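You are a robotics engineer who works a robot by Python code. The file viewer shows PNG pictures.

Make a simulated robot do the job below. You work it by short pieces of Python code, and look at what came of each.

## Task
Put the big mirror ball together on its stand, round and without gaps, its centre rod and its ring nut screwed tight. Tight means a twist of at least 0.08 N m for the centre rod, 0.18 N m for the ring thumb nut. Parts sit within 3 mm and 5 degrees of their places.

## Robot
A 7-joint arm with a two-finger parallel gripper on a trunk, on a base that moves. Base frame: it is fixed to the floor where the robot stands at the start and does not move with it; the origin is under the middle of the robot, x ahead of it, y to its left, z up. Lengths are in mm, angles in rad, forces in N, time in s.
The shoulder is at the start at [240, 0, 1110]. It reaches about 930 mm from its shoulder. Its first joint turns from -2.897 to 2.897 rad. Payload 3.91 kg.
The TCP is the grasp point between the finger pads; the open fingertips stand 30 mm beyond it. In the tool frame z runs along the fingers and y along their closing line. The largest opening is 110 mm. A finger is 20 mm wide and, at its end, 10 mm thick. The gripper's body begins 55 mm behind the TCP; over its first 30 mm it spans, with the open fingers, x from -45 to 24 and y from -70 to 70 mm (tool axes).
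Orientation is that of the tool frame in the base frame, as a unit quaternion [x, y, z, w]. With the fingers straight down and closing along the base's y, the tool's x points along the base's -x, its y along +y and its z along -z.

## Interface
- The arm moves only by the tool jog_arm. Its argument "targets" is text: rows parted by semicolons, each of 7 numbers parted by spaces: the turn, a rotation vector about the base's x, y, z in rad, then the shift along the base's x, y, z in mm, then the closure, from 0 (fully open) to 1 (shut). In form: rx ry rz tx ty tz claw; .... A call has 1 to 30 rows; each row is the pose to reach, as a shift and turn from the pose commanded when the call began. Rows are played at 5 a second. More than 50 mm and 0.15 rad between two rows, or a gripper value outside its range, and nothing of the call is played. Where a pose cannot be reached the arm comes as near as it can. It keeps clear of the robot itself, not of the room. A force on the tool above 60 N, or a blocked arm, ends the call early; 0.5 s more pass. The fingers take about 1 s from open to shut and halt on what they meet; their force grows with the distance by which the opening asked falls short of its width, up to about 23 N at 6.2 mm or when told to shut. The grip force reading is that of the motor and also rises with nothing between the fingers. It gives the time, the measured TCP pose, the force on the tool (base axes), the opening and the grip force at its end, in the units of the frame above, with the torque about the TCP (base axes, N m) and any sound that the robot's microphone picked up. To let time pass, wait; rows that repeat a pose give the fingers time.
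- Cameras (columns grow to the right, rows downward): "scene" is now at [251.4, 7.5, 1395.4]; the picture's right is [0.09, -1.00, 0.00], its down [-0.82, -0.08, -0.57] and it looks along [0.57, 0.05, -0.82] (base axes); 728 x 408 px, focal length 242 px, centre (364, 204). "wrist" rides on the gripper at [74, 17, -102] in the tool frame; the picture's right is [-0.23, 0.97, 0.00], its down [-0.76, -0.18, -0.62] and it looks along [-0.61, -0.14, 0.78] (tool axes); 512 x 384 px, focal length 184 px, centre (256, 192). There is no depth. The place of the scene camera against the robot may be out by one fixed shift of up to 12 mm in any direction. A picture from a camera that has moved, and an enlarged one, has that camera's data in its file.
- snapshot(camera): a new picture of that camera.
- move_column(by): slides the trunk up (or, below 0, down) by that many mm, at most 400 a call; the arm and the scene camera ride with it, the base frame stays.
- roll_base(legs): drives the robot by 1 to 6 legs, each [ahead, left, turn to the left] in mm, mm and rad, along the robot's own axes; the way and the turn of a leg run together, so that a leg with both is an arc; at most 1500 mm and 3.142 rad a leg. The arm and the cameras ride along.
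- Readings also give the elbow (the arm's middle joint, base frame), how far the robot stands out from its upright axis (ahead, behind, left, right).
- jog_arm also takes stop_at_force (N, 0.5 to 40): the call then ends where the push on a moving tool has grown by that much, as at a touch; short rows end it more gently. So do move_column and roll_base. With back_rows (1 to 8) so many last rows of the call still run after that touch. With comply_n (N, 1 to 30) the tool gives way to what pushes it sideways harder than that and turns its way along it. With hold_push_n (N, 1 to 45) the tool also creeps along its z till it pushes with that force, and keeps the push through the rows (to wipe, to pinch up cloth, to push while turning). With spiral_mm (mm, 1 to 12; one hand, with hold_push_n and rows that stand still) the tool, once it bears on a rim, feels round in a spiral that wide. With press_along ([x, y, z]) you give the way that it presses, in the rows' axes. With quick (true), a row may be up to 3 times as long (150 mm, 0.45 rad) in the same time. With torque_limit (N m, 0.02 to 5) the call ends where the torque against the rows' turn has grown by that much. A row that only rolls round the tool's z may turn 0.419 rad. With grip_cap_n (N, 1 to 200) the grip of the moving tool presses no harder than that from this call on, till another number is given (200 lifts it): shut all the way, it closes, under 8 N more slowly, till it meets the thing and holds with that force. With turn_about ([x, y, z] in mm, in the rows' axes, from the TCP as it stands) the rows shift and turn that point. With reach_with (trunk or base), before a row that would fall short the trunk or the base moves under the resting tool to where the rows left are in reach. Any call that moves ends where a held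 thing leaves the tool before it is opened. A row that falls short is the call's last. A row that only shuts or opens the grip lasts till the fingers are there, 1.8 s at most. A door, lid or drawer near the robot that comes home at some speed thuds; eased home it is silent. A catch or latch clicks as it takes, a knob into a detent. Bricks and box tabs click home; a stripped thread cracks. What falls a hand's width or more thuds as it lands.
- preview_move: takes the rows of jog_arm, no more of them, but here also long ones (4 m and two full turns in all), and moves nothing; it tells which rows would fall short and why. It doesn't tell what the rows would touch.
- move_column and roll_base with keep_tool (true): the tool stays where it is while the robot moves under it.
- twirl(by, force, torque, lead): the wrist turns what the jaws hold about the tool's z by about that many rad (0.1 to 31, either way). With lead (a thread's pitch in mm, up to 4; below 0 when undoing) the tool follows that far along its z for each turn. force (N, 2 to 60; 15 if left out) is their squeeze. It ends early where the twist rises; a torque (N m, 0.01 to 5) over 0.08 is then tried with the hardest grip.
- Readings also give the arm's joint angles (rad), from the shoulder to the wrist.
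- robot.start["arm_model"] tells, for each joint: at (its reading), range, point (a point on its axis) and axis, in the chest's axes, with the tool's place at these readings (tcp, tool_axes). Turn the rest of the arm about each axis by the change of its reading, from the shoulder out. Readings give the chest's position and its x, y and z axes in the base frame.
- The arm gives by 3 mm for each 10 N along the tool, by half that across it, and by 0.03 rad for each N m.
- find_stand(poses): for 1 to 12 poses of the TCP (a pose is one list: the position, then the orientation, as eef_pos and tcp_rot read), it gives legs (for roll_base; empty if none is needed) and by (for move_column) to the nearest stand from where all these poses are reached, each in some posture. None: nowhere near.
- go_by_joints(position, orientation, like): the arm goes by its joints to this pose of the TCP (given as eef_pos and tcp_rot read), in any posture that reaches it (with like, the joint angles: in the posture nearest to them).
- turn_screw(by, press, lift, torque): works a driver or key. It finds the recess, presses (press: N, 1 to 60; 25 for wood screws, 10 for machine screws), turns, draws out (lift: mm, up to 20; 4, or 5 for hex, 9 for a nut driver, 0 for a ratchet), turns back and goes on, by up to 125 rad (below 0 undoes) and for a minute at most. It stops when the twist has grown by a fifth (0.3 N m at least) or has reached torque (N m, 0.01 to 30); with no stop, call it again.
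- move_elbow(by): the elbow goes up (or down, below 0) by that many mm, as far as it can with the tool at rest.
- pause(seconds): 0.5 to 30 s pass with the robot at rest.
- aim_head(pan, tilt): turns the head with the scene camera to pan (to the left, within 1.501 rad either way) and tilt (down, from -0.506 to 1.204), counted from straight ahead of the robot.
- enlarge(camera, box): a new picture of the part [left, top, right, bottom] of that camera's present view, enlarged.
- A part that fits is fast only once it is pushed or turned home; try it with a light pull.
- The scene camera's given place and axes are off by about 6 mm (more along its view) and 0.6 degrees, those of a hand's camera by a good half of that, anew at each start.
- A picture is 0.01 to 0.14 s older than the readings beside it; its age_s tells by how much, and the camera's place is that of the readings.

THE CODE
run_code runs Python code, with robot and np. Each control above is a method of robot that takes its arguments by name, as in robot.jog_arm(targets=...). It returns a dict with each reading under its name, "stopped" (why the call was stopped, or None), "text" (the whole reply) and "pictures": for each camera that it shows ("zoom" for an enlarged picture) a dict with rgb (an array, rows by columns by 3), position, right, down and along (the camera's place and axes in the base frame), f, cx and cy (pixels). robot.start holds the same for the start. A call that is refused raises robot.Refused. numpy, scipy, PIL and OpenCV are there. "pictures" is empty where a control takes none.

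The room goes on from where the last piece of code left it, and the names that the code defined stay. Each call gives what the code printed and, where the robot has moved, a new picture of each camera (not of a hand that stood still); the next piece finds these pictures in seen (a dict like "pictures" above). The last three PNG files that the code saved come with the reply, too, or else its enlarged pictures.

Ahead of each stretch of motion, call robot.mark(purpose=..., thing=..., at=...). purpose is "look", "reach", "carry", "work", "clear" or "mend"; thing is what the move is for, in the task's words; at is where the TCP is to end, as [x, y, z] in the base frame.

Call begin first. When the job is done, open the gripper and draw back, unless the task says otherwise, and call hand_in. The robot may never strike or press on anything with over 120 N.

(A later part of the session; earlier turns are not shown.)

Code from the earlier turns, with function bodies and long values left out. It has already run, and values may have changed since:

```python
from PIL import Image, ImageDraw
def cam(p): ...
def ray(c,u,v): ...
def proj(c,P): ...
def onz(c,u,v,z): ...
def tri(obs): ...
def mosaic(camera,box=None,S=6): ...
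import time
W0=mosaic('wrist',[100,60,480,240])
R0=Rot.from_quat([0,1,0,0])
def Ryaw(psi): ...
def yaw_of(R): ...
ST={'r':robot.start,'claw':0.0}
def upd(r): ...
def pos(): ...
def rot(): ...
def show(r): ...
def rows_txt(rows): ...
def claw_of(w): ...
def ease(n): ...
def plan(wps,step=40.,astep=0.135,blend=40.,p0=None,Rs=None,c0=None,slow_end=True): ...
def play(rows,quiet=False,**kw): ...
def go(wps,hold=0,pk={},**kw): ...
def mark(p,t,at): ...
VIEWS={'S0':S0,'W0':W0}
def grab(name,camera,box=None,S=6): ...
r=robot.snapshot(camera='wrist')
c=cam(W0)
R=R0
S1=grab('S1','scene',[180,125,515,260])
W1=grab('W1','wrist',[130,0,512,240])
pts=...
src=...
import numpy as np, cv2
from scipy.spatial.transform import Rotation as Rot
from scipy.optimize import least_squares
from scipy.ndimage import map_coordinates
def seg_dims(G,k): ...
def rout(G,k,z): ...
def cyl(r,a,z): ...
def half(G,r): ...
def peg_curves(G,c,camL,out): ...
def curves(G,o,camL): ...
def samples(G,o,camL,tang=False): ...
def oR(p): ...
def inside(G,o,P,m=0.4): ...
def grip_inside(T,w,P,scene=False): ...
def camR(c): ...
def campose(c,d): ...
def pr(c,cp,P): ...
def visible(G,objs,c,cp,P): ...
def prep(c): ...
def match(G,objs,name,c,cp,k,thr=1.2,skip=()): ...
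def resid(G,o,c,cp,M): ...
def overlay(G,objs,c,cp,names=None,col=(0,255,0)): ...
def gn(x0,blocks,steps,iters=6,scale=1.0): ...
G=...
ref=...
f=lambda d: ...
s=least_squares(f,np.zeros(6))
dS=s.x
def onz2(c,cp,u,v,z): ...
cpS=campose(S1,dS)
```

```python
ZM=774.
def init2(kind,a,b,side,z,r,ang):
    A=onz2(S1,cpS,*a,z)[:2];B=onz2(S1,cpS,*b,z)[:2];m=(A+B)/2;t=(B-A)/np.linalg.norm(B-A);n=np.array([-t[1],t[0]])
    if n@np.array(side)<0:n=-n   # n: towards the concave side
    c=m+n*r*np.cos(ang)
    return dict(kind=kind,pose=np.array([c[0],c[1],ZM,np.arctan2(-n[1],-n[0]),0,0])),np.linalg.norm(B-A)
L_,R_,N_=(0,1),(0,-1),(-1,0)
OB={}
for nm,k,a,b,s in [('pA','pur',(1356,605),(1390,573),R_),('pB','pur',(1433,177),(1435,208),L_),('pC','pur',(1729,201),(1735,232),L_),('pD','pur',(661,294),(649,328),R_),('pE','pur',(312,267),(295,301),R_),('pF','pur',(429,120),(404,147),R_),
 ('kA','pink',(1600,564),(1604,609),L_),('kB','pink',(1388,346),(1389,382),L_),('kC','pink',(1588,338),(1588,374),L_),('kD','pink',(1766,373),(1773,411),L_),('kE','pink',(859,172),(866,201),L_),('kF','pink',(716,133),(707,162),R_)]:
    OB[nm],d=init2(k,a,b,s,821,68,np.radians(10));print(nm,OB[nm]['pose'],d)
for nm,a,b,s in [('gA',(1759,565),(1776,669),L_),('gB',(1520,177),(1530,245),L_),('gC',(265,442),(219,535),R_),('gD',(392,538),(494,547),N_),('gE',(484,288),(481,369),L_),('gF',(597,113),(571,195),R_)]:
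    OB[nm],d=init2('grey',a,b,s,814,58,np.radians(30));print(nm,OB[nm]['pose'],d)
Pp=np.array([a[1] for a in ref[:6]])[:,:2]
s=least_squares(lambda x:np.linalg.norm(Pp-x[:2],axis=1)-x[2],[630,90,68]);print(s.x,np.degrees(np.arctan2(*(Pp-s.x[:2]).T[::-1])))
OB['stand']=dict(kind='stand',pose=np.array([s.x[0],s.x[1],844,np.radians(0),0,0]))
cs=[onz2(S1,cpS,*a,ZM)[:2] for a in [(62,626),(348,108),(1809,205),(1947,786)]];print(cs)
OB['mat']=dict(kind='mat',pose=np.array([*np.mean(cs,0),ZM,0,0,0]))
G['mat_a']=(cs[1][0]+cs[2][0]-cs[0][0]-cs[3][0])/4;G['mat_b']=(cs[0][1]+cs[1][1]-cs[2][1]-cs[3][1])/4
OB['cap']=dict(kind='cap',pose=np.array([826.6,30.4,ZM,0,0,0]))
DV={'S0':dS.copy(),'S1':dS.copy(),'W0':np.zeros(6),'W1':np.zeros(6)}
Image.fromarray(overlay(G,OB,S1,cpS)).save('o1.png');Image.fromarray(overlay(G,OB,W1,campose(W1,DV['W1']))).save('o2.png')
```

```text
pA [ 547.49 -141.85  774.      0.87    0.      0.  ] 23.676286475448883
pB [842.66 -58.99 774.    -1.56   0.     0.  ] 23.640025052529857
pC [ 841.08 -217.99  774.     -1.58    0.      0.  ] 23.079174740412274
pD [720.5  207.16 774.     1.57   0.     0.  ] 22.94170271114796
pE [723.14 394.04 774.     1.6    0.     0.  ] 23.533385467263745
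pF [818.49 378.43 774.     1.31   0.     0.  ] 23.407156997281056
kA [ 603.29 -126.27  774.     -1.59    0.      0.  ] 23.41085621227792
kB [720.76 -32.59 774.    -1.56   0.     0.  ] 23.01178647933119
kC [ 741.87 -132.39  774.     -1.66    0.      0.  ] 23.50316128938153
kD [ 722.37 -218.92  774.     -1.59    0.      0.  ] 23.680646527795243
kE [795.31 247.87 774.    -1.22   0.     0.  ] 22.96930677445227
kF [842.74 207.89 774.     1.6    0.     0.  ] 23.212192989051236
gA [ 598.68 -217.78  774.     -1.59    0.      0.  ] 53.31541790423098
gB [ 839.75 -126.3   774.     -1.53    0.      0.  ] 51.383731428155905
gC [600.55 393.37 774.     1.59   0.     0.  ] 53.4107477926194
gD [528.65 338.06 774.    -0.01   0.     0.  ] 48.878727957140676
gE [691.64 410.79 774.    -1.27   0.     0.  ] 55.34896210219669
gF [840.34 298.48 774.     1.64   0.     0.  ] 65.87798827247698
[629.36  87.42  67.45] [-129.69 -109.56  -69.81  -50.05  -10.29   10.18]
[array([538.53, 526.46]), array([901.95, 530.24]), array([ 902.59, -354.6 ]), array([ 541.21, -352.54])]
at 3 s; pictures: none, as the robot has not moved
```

View /workdir/runs/start0/o1.png

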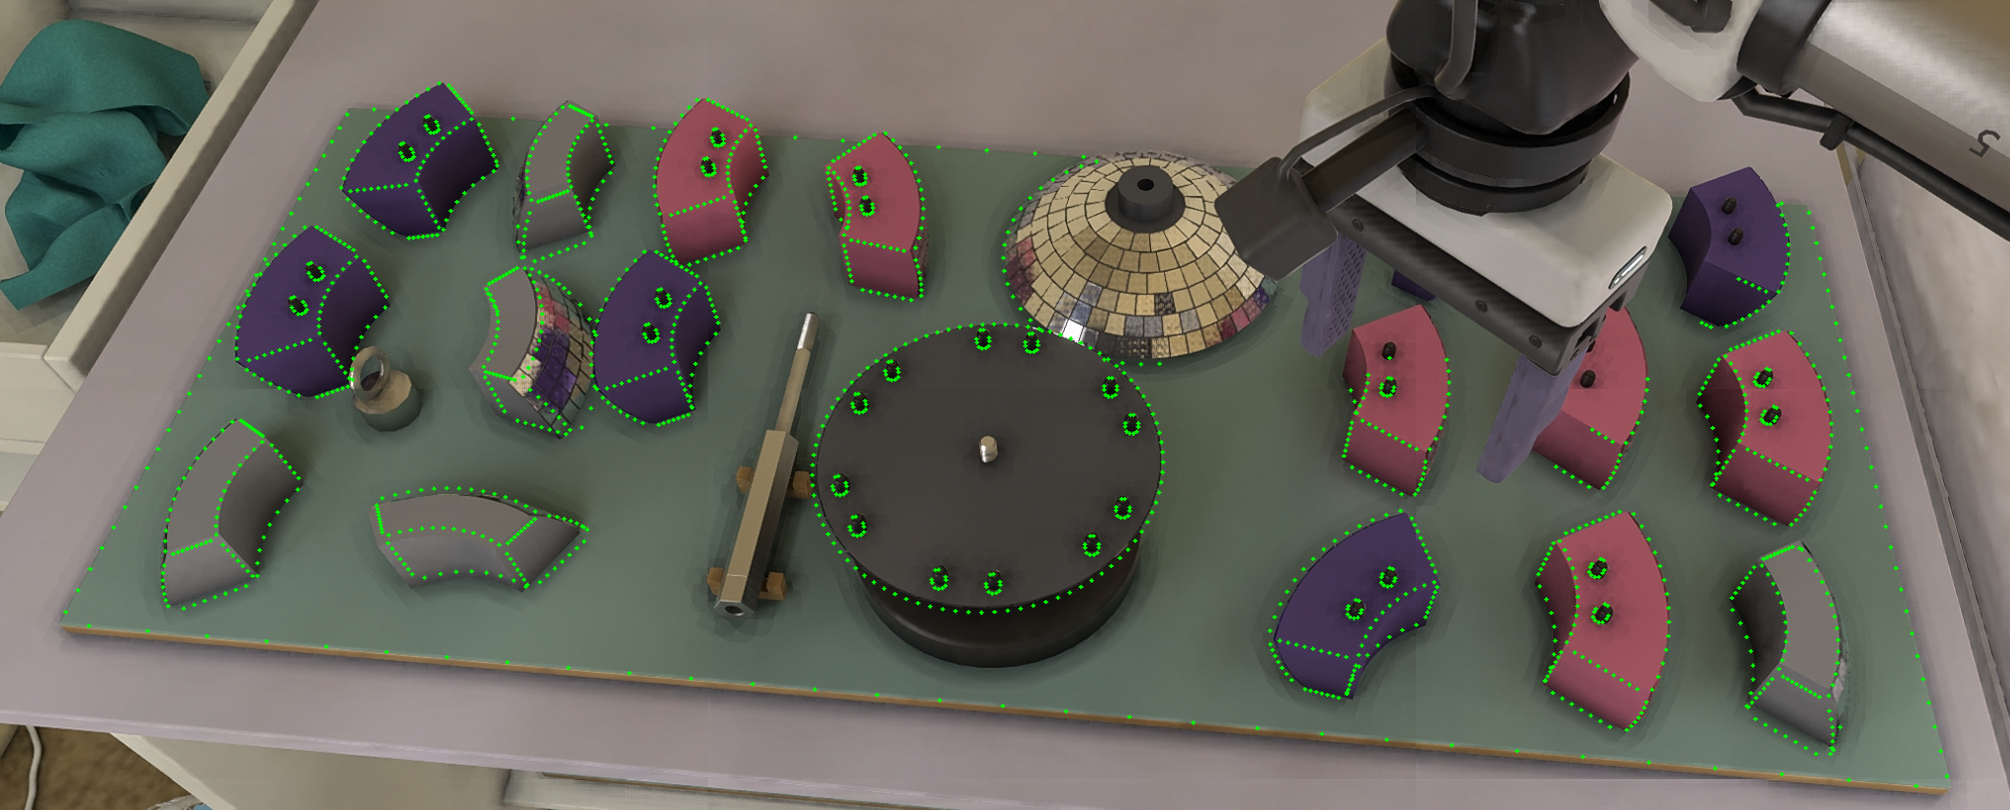

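View /workdir/runs/start0/o2.png

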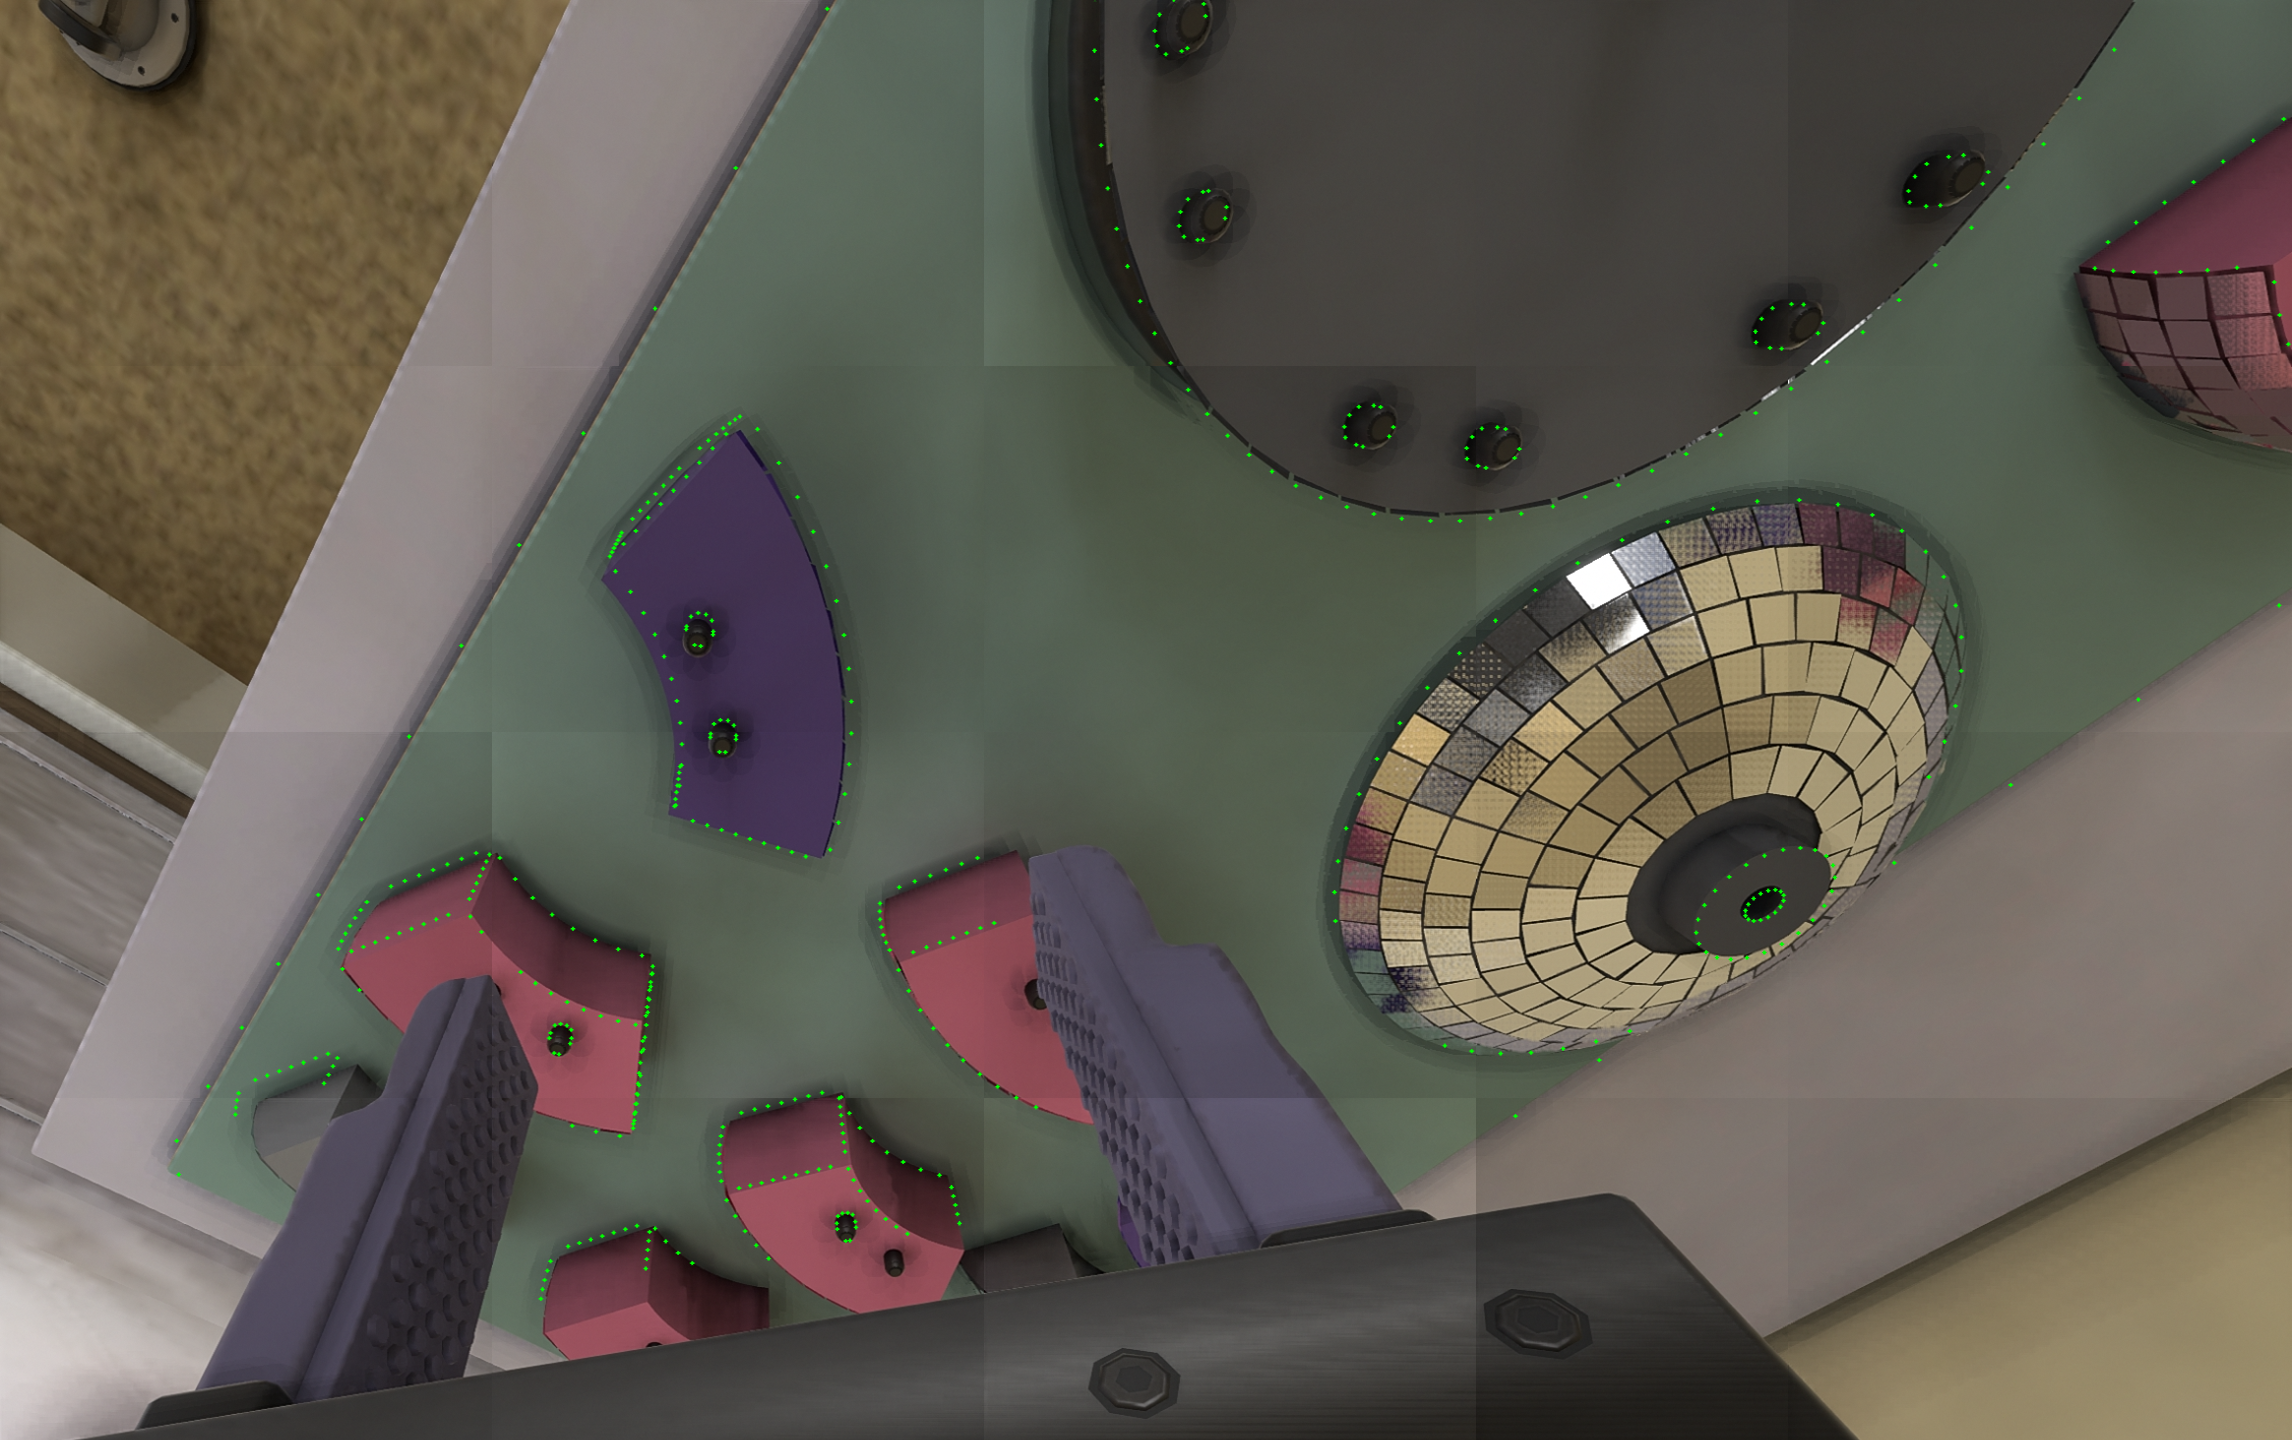

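```python
src2=r'''
X={};SIG={};X0={}
def addp(n,v,s): X[n]=float(v);X0[n]=float(v);SIG[n]=s
AX=['x','y','z','yaw','rx','ry'];INST={}
def add_inst(nm,kind,pose,free=('x','y','yaw'),zref=None,sig=None):
    INST[nm]=dict(kind=kind,zref=zref,free=free)
    for a,v in zip(AX,pose): addp(nm+'.'+a,v,(sig or {}).get(a,30. if a in 'xyz' else 0.3))
def inst(nm,X_=None):
    X_=X_ or X;I=INST[nm];p=np.array([X_[nm+'.'+a] for a in AX])
    if I['zref']: p[2]=sum(X_[k] for k in I['zref'])
    return dict(kind=I['kind'],pose=p)
def inst_deps(nm):
    I=INST[nm];return [nm+'.'+a for a in I['free']]+list(I['zref'] or [])
def is_scene(c): return c['f']/c.get('S',6)>200
def add_view(vn,present):
    c=VIEWS[vn];c['present']=list(present);sc=is_scene(c)
    for i in range(6): addp('%s.d%d'%(vn,i),0,((0.5 if sc else 0.8) if i<3 else (0.001 if sc else 0.003)))
def vcam(vn,X_=None):
    X_=X_ or X;c=VIEWS[vn];sc=is_scene(c)
    if 'R' not in c:
        U,_,Vt=np.linalg.svd(camR(c));c['R']=U@Vt
    e=np.array([X_[('sc' if sc else 'he')+'.d%d'%i] for i in range(6)]);d=np.array([X_['%s.d%d'%(vn,i)] for i in range(6)])
    return c['position']+c['R']@e[:3]+d[:3],Rot.from_rotvec(d[3:]).as_matrix()@c['R']@Rot.from_rotvec(e[3:]).as_matrix()
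def view_deps(vn): return ['%s.d%d'%(k,i) for k in(vn,'sc' if is_scene(VIEWS[vn]) else 'he') for i in range(6)]
def gdeps(kind):
    pg=['peg_r','peg_h','peg_hc','peg_rt']
    if kind in('pur','pink','grey'): return [k for k in G if k.startswith(kind+'_')]+['gap','tile','tile2']+(pg if kind!='grey' else [])
    if kind=='stand': return ['plate_r','st_pr','st_pa']+pg
    return [k for k in G if k.startswith(kind+'_')]
MATCH={}
def rematch(vn,k,names=None,thr=1.2,skip=()):
    c=VIEWS[vn];objs={n:inst(n) for n in c['present']};cp=vcam(vn)
    for n in (names or c['present']):
        M=match(X,objs,n,c,cp,k,thr,skip)
        if M is not None and len(M['idx'])>3: MATCH[vn,n]=M
        else: MATCH.pop((vn,n),None)
def solve(keys,freef,iters=4,scale=1.0,wt=0.5):
    deps={key:[p for p in dict.fromkeys(view_deps(key[0])+inst_deps(key[1])+gdeps(INST[key[1]]['kind'])) if freef(p)] for key in keys}
    names=list(dict.fromkeys(p for d in deps.values() for p in d));ix={p:i for i,p in enumerate(names)}
    for it in range(iters):
        H=np.diag([1/SIG[p]**2 for p in names]);b=np.array([(X[p]-X0[p])/SIG[p]**2 for p in names])
        for key in keys:
            if not deps[key]: continue
            vn,n=key;c=VIEWS[vn];M=MATCH[key]
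            f=lambda:resid(X,inst(n),c,vcam(vn),M)
            r=f();J=np.zeros((len(r),len(deps[key])))
            for a,p in enumerate(deps[key]):
                v=X[p];X[p]=v+1e-5;J[:,a]=(f()-r)/1e-5;X[p]=v
            w=wt/(1+(r/scale)**2)/max(scale,1)**2
            I=[ix[p] for p in deps[key]];H[np.ix_(I,I)]+=J.T@(J*w[:,None]);b[I]+=J.T@(w*r)
        dx=np.linalg.solve(H,b)
        for p,d in zip(names,dx): X[p]-=d
    return dict(zip(names,np.sqrt(np.diag(np.linalg.inv(H)))))
def stats(keys):
    out={}
    for vn,n in keys: out.setdefault(vn,[]).append(resid(X,inst(n),VIEWS[vn],vcam(vn),MATCH[vn,n]))
    return {v:(len(np.concatenate(r)),round(float(np.median(np.abs(np.concatenate(r)))),2)) for v,r in out.items()}
def ov(vn,fn,crop=None,s=1):
    c=VIEWS[vn];im=overlay(X,{n:inst(n) for n in c['present']},c,vcam(vn))
    if crop: im=im[crop[1]:crop[3],crop[0]:crop[2]]
    if s!=1: im=cv2.resize(im,None,fx=s,fy=s,interpolation=cv2.INTER_AREA)
    Image.fromarray(im).save(fn)
'''
open('vis2.py','w').write(src2);exec(src2)
for k,v in G.items(): addp(k,v,0.03 if k.endswith('_pa') else (0.5 if k in('gap','tile','tile2') else 1. if k.startswith('peg') else 5.))
addp('zm',ZM,10)
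for n,o in OB.items():
    if n=='stand': add_inst(n,'stand',o['pose'],('x','y','z','yaw'))
    else: add_inst(n,o['kind'],o['pose'],('x','y') if n=='cap' else ('x','y','yaw'),['zm'])
Rs=camR(S1)
for i,v in enumerate(np.r_[Rs.T@dS[:3],Rs.T@dS[3:]]):
    addp('sc.d%d'%i,0,8. if i<3 else 0.01);X['sc.d%d'%i]=v
    addp('he.d%d'%i,0,2.5 if i<3 else 0.005)
for v in VIEWS: add_view(v,list(OB))
t=time.time()
for k,sc in [(12,5),(8,3),(5,1.5),(4,1.0)]:
    for v in VIEWS: rematch(v,k)
    sd=solve(list(MATCH),lambda p:True,iters=3,scale=sc)
    print(stats(MATCH),time.time()-t)
print({k:(round(X[k],3),round(sd[k],2)) for k in list(G)+['zm']})
for n in OB: print(n,inst(n)['pose'][:3],np.degrees(inst(n)['pose'][3]).round(2))
for v in ['sc','he']+list(VIEWS): print(v,np.array([X[v+'.d%d'%i] for i in range(6)])*[1,1,1,57.3,57.3,57.3])
```

```text
{'S0': (1254, 0.31), 'W0': (985, 0.53), 'S1': (1633, 0.36), 'W1': (517, 0.8)} 9.849026918411255
{'S0': (1286, 0.23), 'W0': (1018, 0.3), 'S1': (1632, 0.24), 'W1': (520, 0.37)} 18.304765224456787
{'S0': (1273, 0.18), 'W0': (1052, 0.23), 'S1': (1629, 0.2), 'W1': (515, 0.3)} 26.46661615371704
{'S0': (1270, 0.17), 'W0': (1057, 0.2), 'S1': (1628, 0.18), 'W1': (519, 0.27)} 34.225576639175415
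{'gap': (np.float64(0.509), np.float64(0.19)), 'tile': (np.float64(0.057), np.float64(0.36)), 'tile2': (np.float64(0.193), np.float64(0.35)), 'peg_r': (np.float64(3.165), np.float64(0.03)), 'peg_h': (np.float64(7.085), np.float64(0.24)), 'peg_hc': (np.float64(5.504), np.float64(1.0)), 'peg_rt': (np.float64(2.604), np.float64(0.15)), 'plate_r': (np.float64(79.02), np.float64(0.36)), 'st_pr': (np.float64(67.584), np.float64(0.31)), 'st_pa': (np.float64(0.174), np.float64(0.0)), 'mat_a': (np.float64(183.643), np.float64(0.85)), 'mat_b': (np.float64(446.418), np.float64(2.03)), 'cap_hr': (np.float64(4.653), np.float64(0.1)), 'cap_br': (np.float64(15.189), np.float64(0.11)), 'cap_h': (np.float64(54.952), np.float64(0.31)), 'cap_r': (np.float64(79.11), np.float64(0.37)), 'pur_ri': (np.float64(55.691), np.float64(0.43)), 'pur_rb': (np.float64(79.055), np.float64(0.66)), 'pur_rt': (np.float64(97.149), np.float64(0.65)), 'pur_h': (np.float64(39.806), np.float64(0.22)), 'pur_pr': (np.float64(67.75), np.float64(0.48)), 'pur_pa': (np.float64(0.174), np.float64(0.0)), 'pink_ri': (np.float64(55.807), np.float64(0.43)), 'pink_rb': (np.float64(97.304), np.float64(0.67)), 'pink_rt': (np.float64(96.673), np.float64(0.65)), 'pink_h': (np.float64(39.818), np.float64(0.21)), 'pink_pr': (np.float64(67.845), np.float64(0.48)), 'pink_pa': (np.float64(0.174), np.float64(0.0)), 'grey_ri': (np.float64(55.853), np.float64(0.43)), 'grey_rb': (np.float64(96.59), np.float64(0.66)), 'grey_rt': (np.float64(78.679), np.float64(0.6)), 'grey_h': (np.float64(40.049), np.float64(0.21)), 'zm': (np.float64(770.245), np.float64(2.94))}
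pA [ 549.44 -142.56  770.24] 50.58
pB [846.8  -60.88 770.24] -88.64
pC [ 845.46 -222.74  770.24] -90.04
pD [724.08 212.29 770.24] 89.99
pE [723.97 401.28 770.24] 89.98
pF [823.98 385.21 770.24] 75.21
kA [ 602.76 -128.32  770.24] -89.95
kB [723.92 -33.89 770.24] -89.89
kC [ 744.55 -134.73  770.24] -95.14
kD [ 723.87 -222.63  770.24] -89.84
kE [801.14 251.72 770.24] -70.31
kF [845.53 212.26 770.24] 90.17
gA [ 602.65 -222.51  770.24] -89.96
gB [ 845.12 -128.24  770.24] -89.93
gC [602.59 400.73 770.24] 90.14
gD [528.22 342.32 770.24] 3.15
gE [698.48 418.79 770.24] -77.23
gF [845.27 306.6  770.24] 90.21
stand [629.61  89.07 844.91] 0.05
mat [723.35  89.3  770.24] 0.05
cap [831.25  32.71 770.24] 0.0
sc [ 6.19  1.28  2.74 -0.3   0.01 -0.11]
he [ 0.45 -0.86 -1.34  0.04  0.03  0.18]
S0 [-0.06 -0.   -0.04  0.   -0.   -0.  ]
W0 [-0.16 -0.06 -0.52  0.04  0.    0.  ]
S1 [ 0.07 -0.02  0.03 -0.    0.01  0.  ]
W1 [ 0.1   0.09  0.57  0.01 -0.   -0.05]
at 3 s; pictures: none, as the robot has not moved
```

```python
CAMOFF=np.array([74,17,-102.])
Rnom=R0.inv().as_matrix()@camR(W0)   # camera axes in the tool frame (to be refined)
def tool_from_cam(c):
    U,_,Vt=np.linalg.svd(camR(c)@Rnom.T);R=U@Vt
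    return c['position']-R@CAMOFF,Rot.from_matrix(R)
print(tool_from_cam(W1)[0],np.degrees(yaw_of(tool_from_cam(W1)[1])))
o=inst('pA')['pose'];g=np.r_[o[:2]+76.2*np.array([np.cos(o[3]),np.sin(o[3])]),X['zm']+39];print(g)
p0,Rs=tool_from_cam(W1)
mark('reach','purple mirror ball segment',g)
rows=plan([(g,Ryaw(o[3]-np.pi/2),claw_of(64))],p0=p0,Rs=Rs,step=36)
rows+=[rows[-1],rows[-1][:6]+[1.0]]
r=play(rows,grip_cap_n=15)
print(tool_from_cam(r['pictures']['wrist'])[0] if r['pictures'] else None)
```

```text
[599.91 -86.86 978.48] -38.91592309233424
[597.83 -83.7  809.24]
t 5.6 pos [597.8, -86.7, 810.9] yaw -39.52 zaxis [-0.0007, -0.0019, -1.0] F [-0.5, 0.6, 3.4] M [0.02, -0.06, -0.02] w 49.2 g 13.9 stop None
   q [1.351, 1.51, -1.82, 2.234, -1.777, 1.415, -1.545] elbow [352.1, -343.8, 1077.9] chest [140.1, 0.6, 1110.5] {'mean force': [0.39, 0.1, 1.21], "joints allow a turn about the tool's z of": [4.712, -1.396]}
None
at 6 s; pictures: scene, wrist
```

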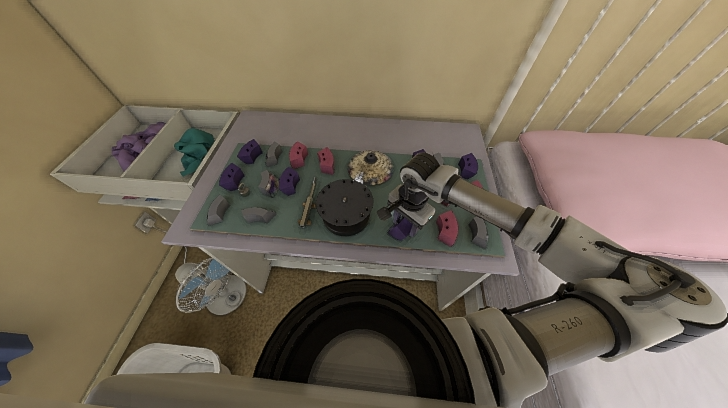

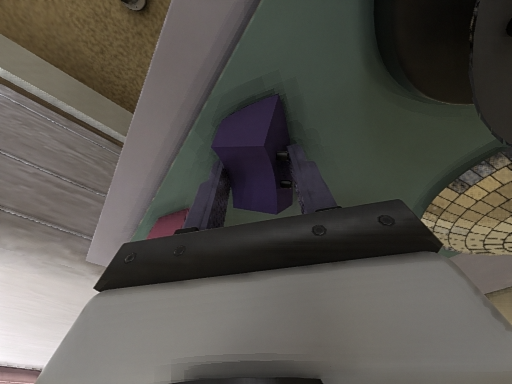

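```python
W2=grab('W2','wrist',[130,0,512,240]);S2=grab('S2','scene',[330,160,470,260])
print(tool_from_cam(W2)[0],np.degrees(yaw_of(tool_from_cam(W2)[1])),ST['r']['text'])
Image.fromarray(W2['rgb'][450:1440,200:1400]).save('a.png')
```

```text
[596.26 -86.89 810.8 ] -39.448299158653654 time: 5.6
eef_pos: [597.8, -86.7, 810.9]
tcp_rot: [0.338, 0.941, -0.001, 0.0]
wrist_force: [-0.5, 0.6, 3.4]
mean force: [0.39, 0.1, 1.21]
moment: [0.02, -0.06, -0.02]
gripper_width: 49.2
grip_force: 13.9
joint angles: [1.351, 1.51, -1.82, 2.234, -1.777, 1.415, -1.545]
elbow: [352.1, -343.8, 1077.9]
joints allow a turn about the tool's z of: [4.712, -1.396]
trunk travel left (down, up): [-625.0, 57.0]
robot x, y, heading: [-1.4, -2.7, 0.002]
stands out: [651.0, 340.0, 340.0, 409.0]
chest position: [140.1, 0.6, 1110.5]
chest axes: [[1.0, 0.0, 0.0001], [0.0, 1.0, 0.0], [-0.0001, 0.0, 1.0]]
head pan, tilt: [0.093, 0.967]
at 6 s; pictures: S2.png, a.png
```

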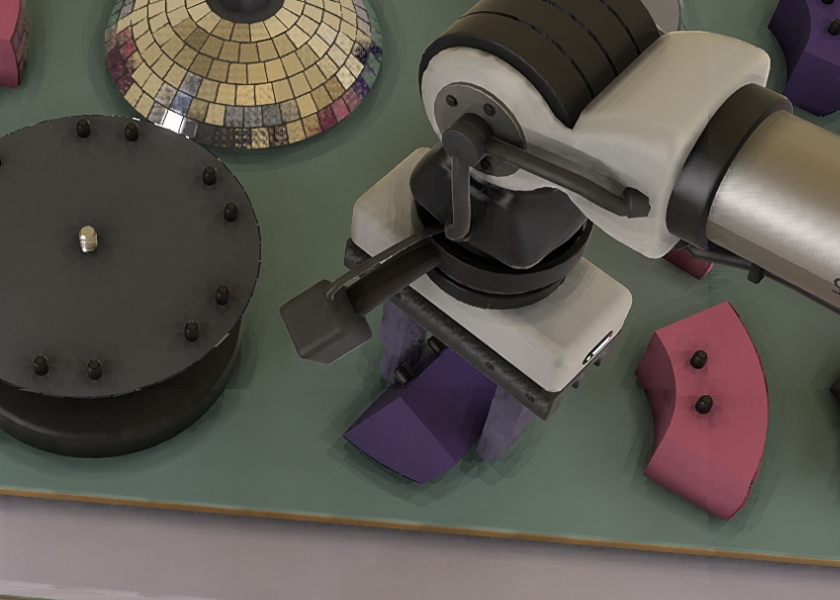

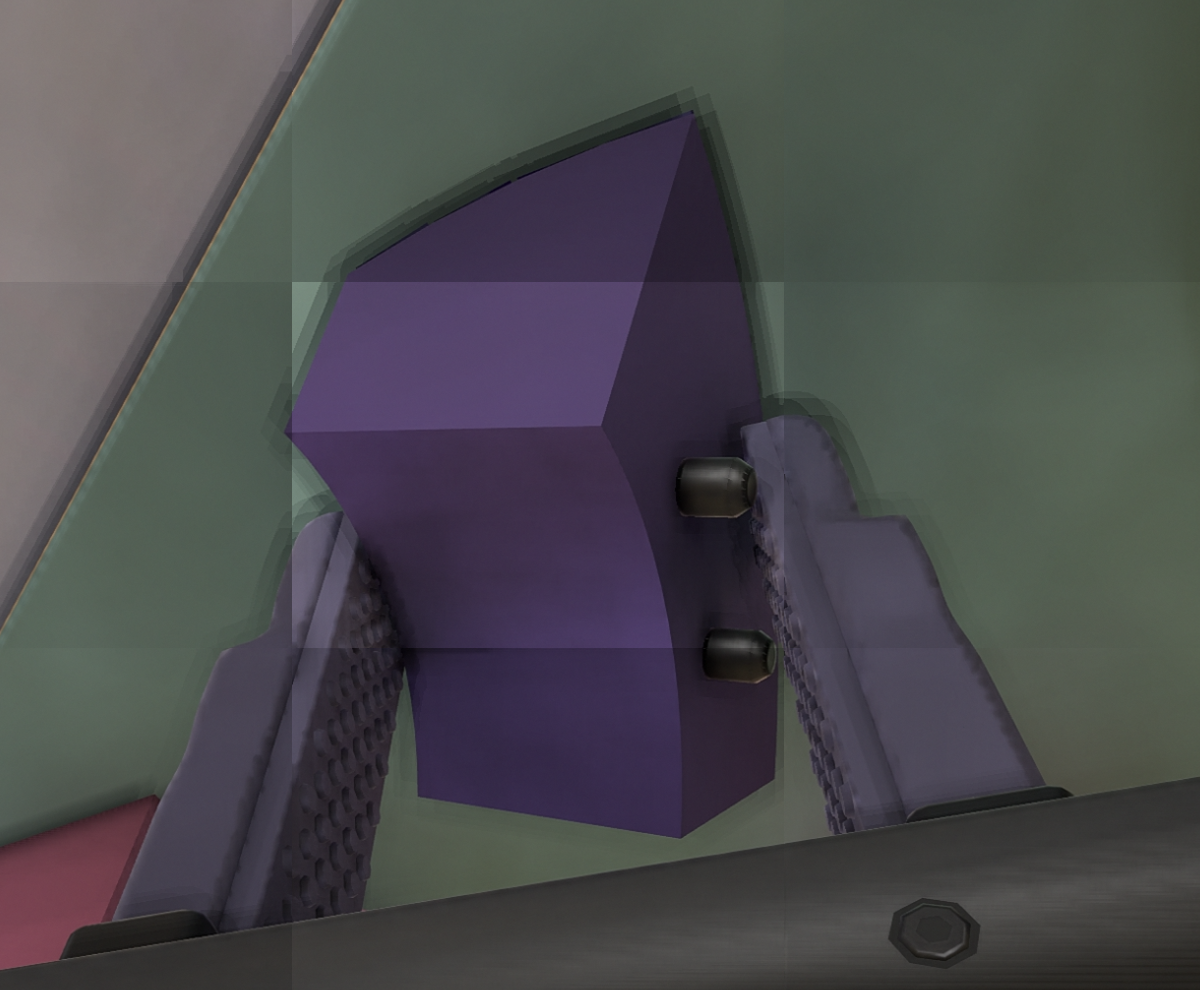

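```python
# general-pose PnP for the rolled segment (crop offset 200,450)
off=np.array([200,450])
ri,rb,rt,h=seg_dims(X,'pur')
cor=[(cyl(rt,half(X,rt),h),(693,112)),(cyl(ri,half(X,ri),h),(602,427)),(cyl(ri,half(X,ri),0),(286,433)),(cyl(rb,half(X,rb),0),(350,270)),
     (cyl(ri,-half(X,ri),h),(682,838)),(cyl(ri,-half(X,ri),0),(418,796)),(cyl(rt,-half(X,rt),h),(775,778))]
add_view('W2',['mat','stand','cap']);add_view('S2',['mat','stand','cap'])
for k,sc in [(14,5),(6,2),(4,1)]:
    rematch('W2',k);sd=solve([k for k in MATCH if k[0]=='W2'],lambda p:p.startswith('W2.'),scale=sc)
print(stats([k for k in MATCH if k[0]=='W2']),np.array([X['W2.d%d'%i] for i in range(6)])*[1,1,1,57.3,57.3,57.3])
cp=vcam('W2');o=inst('pA')['pose']
Rz=Rot.from_rotvec([0,0,o[3]])
def f(x):
    R=Rz*Rot.from_rotvec(x[3:]);P=R.apply(np.array([a[0] for a in cor])-[75,0,20])+x[:3]
    return (pr(W2,cp,P)[0]-off-np.array([a[1] for a in cor])).ravel()
s=least_squares(f,[597,-84,795,0,1.2,0]);print(s.x[:3],np.degrees(s.x[3:]),s.fun)
R=Rz*Rot.from_rotvec(s.x[3:]);cen=R.apply(np.array([0,0,60.])-[75,0,20])+s.x[:3]
print('sphere centre',cen,'in old seg frame',Rz.inv().apply(cen-o[:3]))
Tp,TR=tool_from_cam(W2)
print('TCP in old seg frame',Rz.inv().apply(Tp-o[:3]))
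for nm,q in [('bi',cyl(ri,0,0)),('bo',cyl(rb,0,0)),('ti',cyl(ri,0,h)),('to',cyl(rt,0,h)),('peg+',cyl(67.8,.174,47)),('peg-',cyl(67.8,-.174,47))]:
    P=R.apply(q-[75,0,20])+s.x[:3];print(nm,Rz.inv().apply(P-o[:3]),'tool',TR.inv().apply(P-Tp))
im=W2['rgb'].copy()
for sy in(-1,1):
    for x in(-10,10):
        for z in(0,10,20,30):
            u=pr(W2,cp,(TR.apply([x,sy*49.2/2,z])+Tp)[None])[0][0];cv2.circle(im,(int(u[0]),int(u[1])),4,(0,255,0),-1)
Image.fromarray(im[450:1440,200:1400]).save('a.png')
```

```text
{'W2': (13, 0.14)} [-0.38 -0.45  0.31  0.01  0.   -0.01]
[598.18 -84.13 781.79] [-2.14 65.7  -3.28] [ 0.97 -1.34  0.4  -0.21 -0.44  0.92 -0.02  1.73 -0.93 -1.24 -0.2  -0.47 -0.03  0.82]
sphere centre [598.04 -76.64 866.46] in old seg frame [81.78  4.32 96.21]
TCP in old seg frame [72.74 -0.82 40.56]
bi [49.93  0.7  20.88] tool [  1.55 -22.78  19.69]
bo [59.52 -0.81 -0.37] tool [  0.1  -13.17  40.94]
ti [86.22  0.71 37.25] tool [ 1.54 13.48  3.29]
to [103.23  -1.97  -0.47] tool [-1.04 30.54 40.99]
peg+ [97.64 11.71 29.43] tool [12.56 24.9  11.07]
peg- [ 97.02 -11.72  30.82] tool [-10.87  24.29   9.74]
at 6 s; pictures: a.png
```

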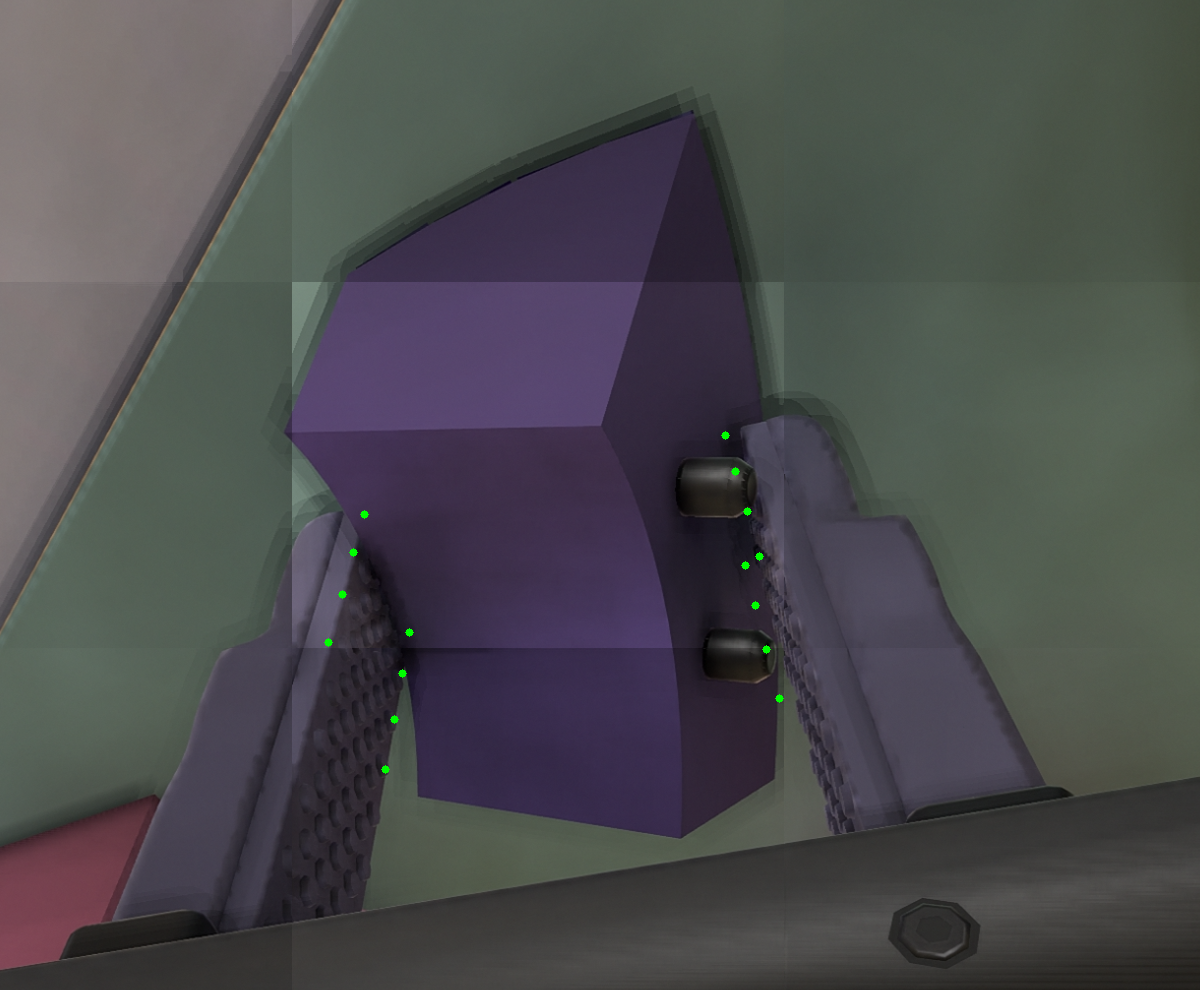

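```python
Rroll=R; Proll=s.x[:3].copy()
ty=Rroll.apply([0,1,0]);yaw_p=np.arctan2(ty[1],ty[0])-np.pi/2;print(np.degrees(yaw_p),ty)
CMD={'p':np.array([600,-90,980.])+g-p0,'R':(Ryaw(o[3]-np.pi/2)*Rs.inv())*Ryaw(np.radians(-39))}
print(CMD['p'],CMD['R'].apply([0,0,1]).round(4).tolist(),np.degrees(yaw_of(CMD['R'])))
def play(rows,quiet=False,**kw):
    assert len(rows)<=30,len(rows)
    r=upd(robot.jog_arm(targets=rows_txt(rows),**kw)); ST['claw']=rows[-1][6]
    if r['stopped'] or 'hold_push_n' in kw or 'comply_n' in kw:
        CMD['p']=pos();CMD['R']=rot()
    else:
        CMD['p']=CMD['p']+np.array(rows[-1][3:6]);CMD['R']=Rot.from_rotvec(rows[-1][:3])*CMD['R']
    if not quiet:
        show(r);print('   meas-cmd',pos()-CMD['p'],np.degrees((rot()*CMD['R'].inv()).as_rotvec()))
    return r
def plan2(wps,**k): return plan(wps,p0=CMD['p'],Rs=CMD['R'],**k)
def go(wps,hold=0,pk={},**kw):
    rows=plan2(wps,**pk); rows+= [rows[-1]]*hold
    return play(rows,**kw)
def Rtilt(psi,ax): return Rot.from_rotvec(ax)*Ryaw(psi)
def prev(wps):
    rows=[list((w[1]*CMD['R'].inv()).as_rotvec())+list(np.array(w[0])-CMD['p'])+[w[2]] for w in wps]
    print(robot.preview_move(targets=rows_txt(rows))['text'])
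prev([([600,-84,818],Ryaw(-np.pi/2),1),([600,-84,870],Ryaw(-np.pi*0.75),0),([625,-84,802],Rtilt(-np.pi,[0,np.radians(18),0]),0),([570,-84,825],Rtilt(-np.pi,[0,np.radians(-48),0]),0)])
```

```text
49.06962415815101 [-0.75  0.65 -0.06]
[597.93 -86.84 810.77] [-0.0021, -0.0054, -1.0] -39.50331216767177
would fall short: row 4 (row 4: joint 4 at its end (1 is at the shoulder); short by 15.0 mm and 0.297 rad; the last pose is in reach with the trunk moved by 50.0 mm; with reach_with the robot looks for a place from which the rows are in reach)
at 6 s; pictures: scene, wrist
```

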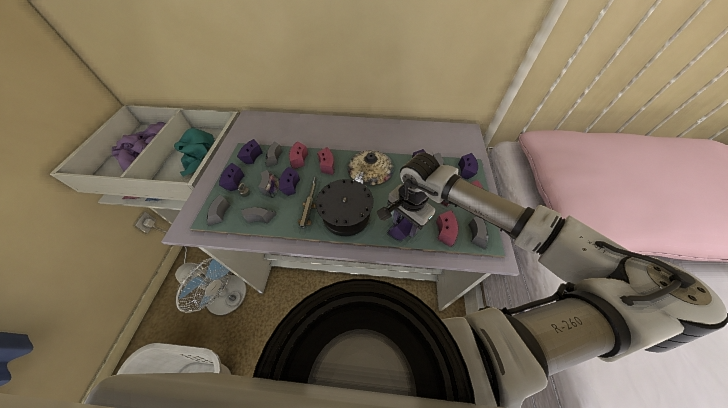

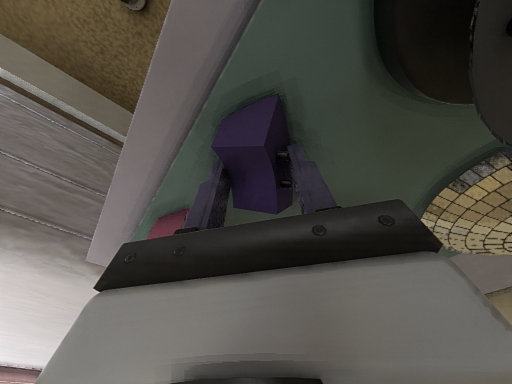

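```python
from scipy.spatial import cKDTree
def box_pts(lo,hi,d=5.):
    ax=[np.linspace(l,h,max(2,int(np.ceil((h-l)/d))+1)) for l,h in zip(lo,hi)]
    P=np.stack(np.meshgrid(*ax,indexing='ij'),-1).reshape(-1,3)
    return P[(np.isclose(P,lo)|np.isclose(P,hi)).any(1)]
def hand_pts(w,fingers=True):
    P=[box_pts([-45,-72,-130],[26,72,-55],8),box_pts([58,-14,-145],[114,48,-92],8),box_pts([24,0,-150],[70,30,-110],8),box_pts([-50,-50,-260],[50,50,-130],12)]
    if fingers:
        for s_ in(-1,1):
            for b in[([-10,w/2,10],[10,w/2+11,30]),([-11,w/2,-40],[11,w/2+20,10]),([-14,w/2,-60],[14,w/2+24,-40])]:
                P.append(box_pts(*b,4)*[1,s_,1])
    return np.concatenate(P)
def obj_pts(o):
    k=o['kind'];p=o['pose']
    if k in('pur','pink','grey'):
        ri,rb,rt,h=seg_dims(X,k);a,z,t=np.meshgrid(np.linspace(-np.pi/6,np.pi/6,35),np.linspace(0,h,14),np.linspace(0,1,15),indexing='ij')
        L=cyl(ri+t*(rout(X,k,z)-ri),a,z).reshape(-1,3)
        if k!='grey': L=np.r_[L,cyl(67.8,np.array([-.174,.174,-.174,.174]),np.array([47,47,43,43.]))]
    elif k=='stand':
        a,z,t=np.meshgrid(np.linspace(0,2*np.pi,120),np.r_[np.linspace(-75,0,16),7],np.linspace(0,1,16),indexing='ij')
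        L=cyl(t*np.where(z>0,71,79),a,z).reshape(-1,3)
    elif k=='cap':
        a,z=np.meshgrid(np.linspace(0,2*np.pi,120),np.linspace(0,55,30));L=cyl(np.maximum(np.sqrt(np.maximum(100**2-(z+60)**2,0)),15),a,z).reshape(-1,3)
    else: return np.zeros((0,3))
    return L@oR(p).T+p[:3]
class Env:
    def __init__(s,names,extra={}):
        P={n:obj_pts(inst(n)) for n in names};P.update(extra);s.N=np.concatenate([[n]*len(p) for n,p in P.items() if len(p)]);s.t=cKDTree(np.concatenate([p for p in P.values() if len(p)]))
    def clr(s,P):
        d,i=s.t.query(P,distance_upper_bound=60);j=d.argmin();return (round(float(d[j]),1),str(s.N[i[j]]) if np.isfinite(d[j]) else None)
env=Env([n for n in OB if n!='pA'])
HP=hand_pts(110);HP2=hand_pts(100)
def right_pose(piv,yaw,tilt_piece,t0):
    """TCP pose for the end pinch when the piece is rolled by tilt_piece (deg); t0: hand lean at 65.7"""
    Rz=Rot.from_rotvec([0,0,yaw]);Rp=Rz*Rot.from_rotvec([0,np.radians(tilt_piece),0])
    C=np.array([piv[0],piv[1],X['zm']])+Rp.apply([5.2,0,40])
    Rh=Rz*Rot.from_rotvec([0,np.radians(t0-(65.7-tilt_piece)),0])*Ryaw(np.pi)
    return C-Rh.apply([2,0,22.5]),Rh
res=[]
for yaw in(10,20,30,40,49):
  for px in range(560,630,10):
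    for py in range(-130,-60,10):
        c=[];
        for tp,H in((65.7,HP),(35,HP2),(2,HP)):
            p,Rh=right_pose((px,py),np.radians(yaw),tp,14);c.append(env.clr(Rh.apply(H)+p))
        wr=p+Rh.apply([0,0,-205]);res.append((min(a[0] for a in c),yaw,px,py,round(np.linalg.norm(wr-[240,0,1110])),c))
for a in sorted([a for a in res if a[4]>305],key=lambda a:-a[0])[:12]:print(a)
print('now pivot',Rroll.apply(np.array([79,0,0])-[75,0,20])+Proll)
```

```text
(14.3, 40, 570, -100, 328, [(15.6, 'stand'), (30.6, 'kA'), (14.3, 'kA')])
(14.2, 49, 570, -100, 352, [(14.2, 'stand'), (32.3, 'kB'), (14.3, 'kA')])
(14.1, 49, 560, -100, 345, [(14.1, 'stand'), (39.7, 'kA'), (14.3, 'kA')])
(14.1, 49, 560, -90, 339, [(14.1, 'stand'), (42.4, 'kB'), (14.4, 'kA')])
(14.1, 49, 560, -80, 333, [(14.1, 'stand'), (45.0, 'kB'), (15.7, 'kA')])
(14.1, 49, 570, -90, 345, [(14.1, 'stand'), (32.7, 'kB'), (14.3, 'kA')])
(13.0, 40, 560, -100, 322, [(20.4, 'stand'), (34.6, 'kA'), (13.0, 'kA')])
(12.9, 40, 560, -90, 316, [(12.9, 'stand'), (43.4, 'kA'), (19.6, 'kA')])
(11.0, 49, 560, -110, 352, [(14.2, 'stand'), (30.5, 'kA'), (11.0, 'kA')])
(10.8, 49, 580, -90, 352, [(10.8, 'stand'), (23.0, 'kB'), (14.0, 'kA')])
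(10.6, 30, 580, -100, 309, [(11.0, 'stand'), (22.2, 'kA'), (10.6, 'kA')])
(10.2, 49, 570, -110, 358, [(13.1, 'kB'), (28.1, 'kA'), (10.2, 'kA')])
now pivot [587.85 -97.12 769.92]
at 6 s; pictures: none, as the robot has not moved
```

```python
piv=np.array([577.,-93]);yawp=yaw_p
for tp,H in((65.7,HP),(35,HP2),(2,HP)):
    p,Rh=right_pose(piv,yawp,tp,14);print(tp,p,env.clr(Rh.apply(H)+p))
pP,RP=right_pose(piv,yawp,65.7,14);pE,RE=right_pose(piv,yawp,2,14)
d=np.array([577-587.85,-93+97.12,0]);c=CMD['p'].copy();Rc=CMD['R']
hov=pP+RP.apply([0,0,-48])
prev([(c+d+[0,0,60],Rc,.4),(hov,RP,0),(pP,RP,0),(pE,RE,0)])
mark('mend','purple mirror ball segment',hov)
z6=[0,0,0]
rows=[z6+[0,0,5,1],z6+[d[0]*.5,d[1]*.5,6,1],z6+[d[0],d[1],5,1],z6+[d[0],d[1],1,1],z6+[d[0],d[1],0.3,1],z6+[d[0],d[1],0.3,claw_of(72)]]
r=play(rows)
r=go([(CMD['p']+[0,0,55],Rc,claw_of(85)),(hov+[0,0,15],Ryaw(yaw_of(RP)+0.3),0),(hov,RP,0)],hold=1,pk=dict(step=25,blend=15))
```

```text
65.7 [604.58 -61.19 804.28] (13.8, 'kB')
35 [589.33 -78.78 821.  ] (25.3, 'kB')
2 [ 569.23 -101.96  823.07] (14.3, 'kA')
every row is in reach
t 7.2 pos [586.5, -82.7, 808.5] yaw -39.52 zaxis [-0.0014, -0.0038, -1.0] F [-0.6, 0.3, 0.3] M [-0.03, 0.01, 0.0] w 72.5 g 0.0 stop None
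   q [1.365, 1.499, -1.827, 2.267, -1.794, 1.424, -1.524] elbow [348.0, -345.1, 1075.9] chest [139.5, -0.4, 1110.5] {"joints allow a turn about the tool's z of": [4.712, -1.396]}
   meas-cmd [-0.58  0.02 -2.57] [ 0.09 -0.04 -0.01]
t 10.9 pos [610.6, -50.8, 849.9] yaw -130.69 zaxis [-0.158, -0.1839, -0.9702] F [-0.7, 0.0, 0.3] M [-0.01, 0.05, -0.02] w 109.1 g 0.0 stop None
   q [1.1, 1.546, -1.731, 2.135, -1.634, 1.689, 0.185] elbow [431.7, -305.5, 1097.4] chest [140.8, -0.9, 1111.3] {"joints allow a turn about the tool's z of": [2.793, -3.142]}
   meas-cmd [-1.59  1.62 -0.96] [-0.03  0.02  0.24]
at 11 s; pictures: scene, wrist
```

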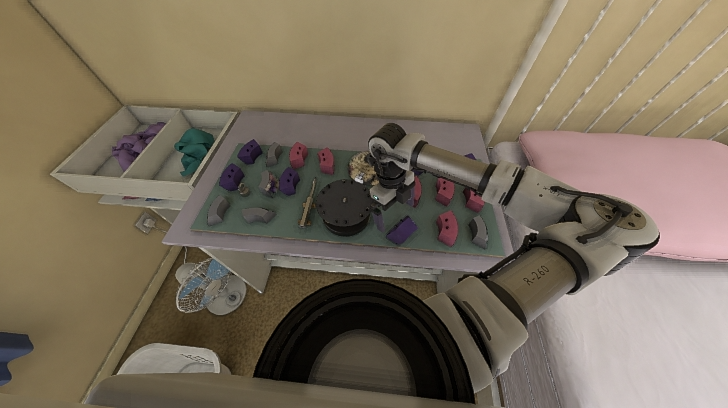

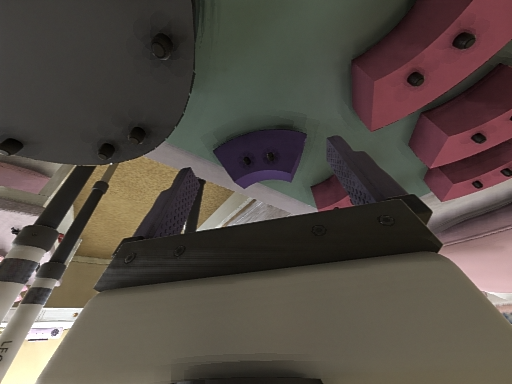

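```python
def reg(vn,present,ks=((14,5),(7,2),(4,1)),free=(),names=None):
    add_view(vn,present)
    for k,sc in ks:
        rematch(vn,k,names);keys=[q for q in MATCH if q[0]==vn]
        sd=solve(keys,lambda p:p.startswith(vn+'.') or p.split('.')[0] in free,scale=sc)
    print(vn,stats(keys),np.array([X[vn+'.d%d'%i] for i in range(6)])*[1,1,1,57.3,57.3,57.3],{q[1]:len(MATCH[q]['idx']) for q in keys})
    return sd
def true_tool(vn):
    c=VIEWS[vn];p,R=tool_from_cam(c);d=np.array([X['%s.d%d'%(vn,i)] for i in range(6)]);R=Rot.from_rotvec(d[3:])*R
    return c['position']+d[:3]-R.apply(CAMOFF),R
def set_full(nm,kind,p,R,free=AX):
    # pose = tilt(rx,ry) * yaw
    z=R.apply([0,0,1]);ax=np.cross([0,0,1],z);n=np.linalg.norm(ax);tv=ax/max(n,1e-12)*np.arctan2(n,z[2])
    yaw=(Rot.from_rotvec(tv).inv()*R).as_rotvec()[2]
    add_inst(nm,kind,[*p,yaw,tv[0],tv[1]],tuple(free))
def full(nm):
    p=inst(nm)['pose'];return p[:3],Rot.from_matrix(oR(p))
W3=grab('W3','wrist',[0,0,512,240])
ONMAT=[n for n in OB if n!='pA']
Rl=Rot.from_rotvec([0,0,yawp])*Rot.from_rotvec([0,np.radians(65.7),0])
set_full('pA_l','pur',np.array([577,-93,X['zm']])-Rl.apply([79,0,0]),Rl)
sd=reg('W3',ONMAT,ks=((24,10),(12,4),(6,2),(4,1)))
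W3['present'].append('pA_l')
ov('W3','a.png',s=0.66)
```

```text
W3 {'W3': (188, 1.07)} [-1.85  2.33 -0.32 -0.46 -0.01  0.03] {'kA': 16, 'kB': 44, 'kC': 64, 'kD': 39, 'stand': 19, 'mat': 6}
at 11 s; pictures: none, as the robot has not moved
```

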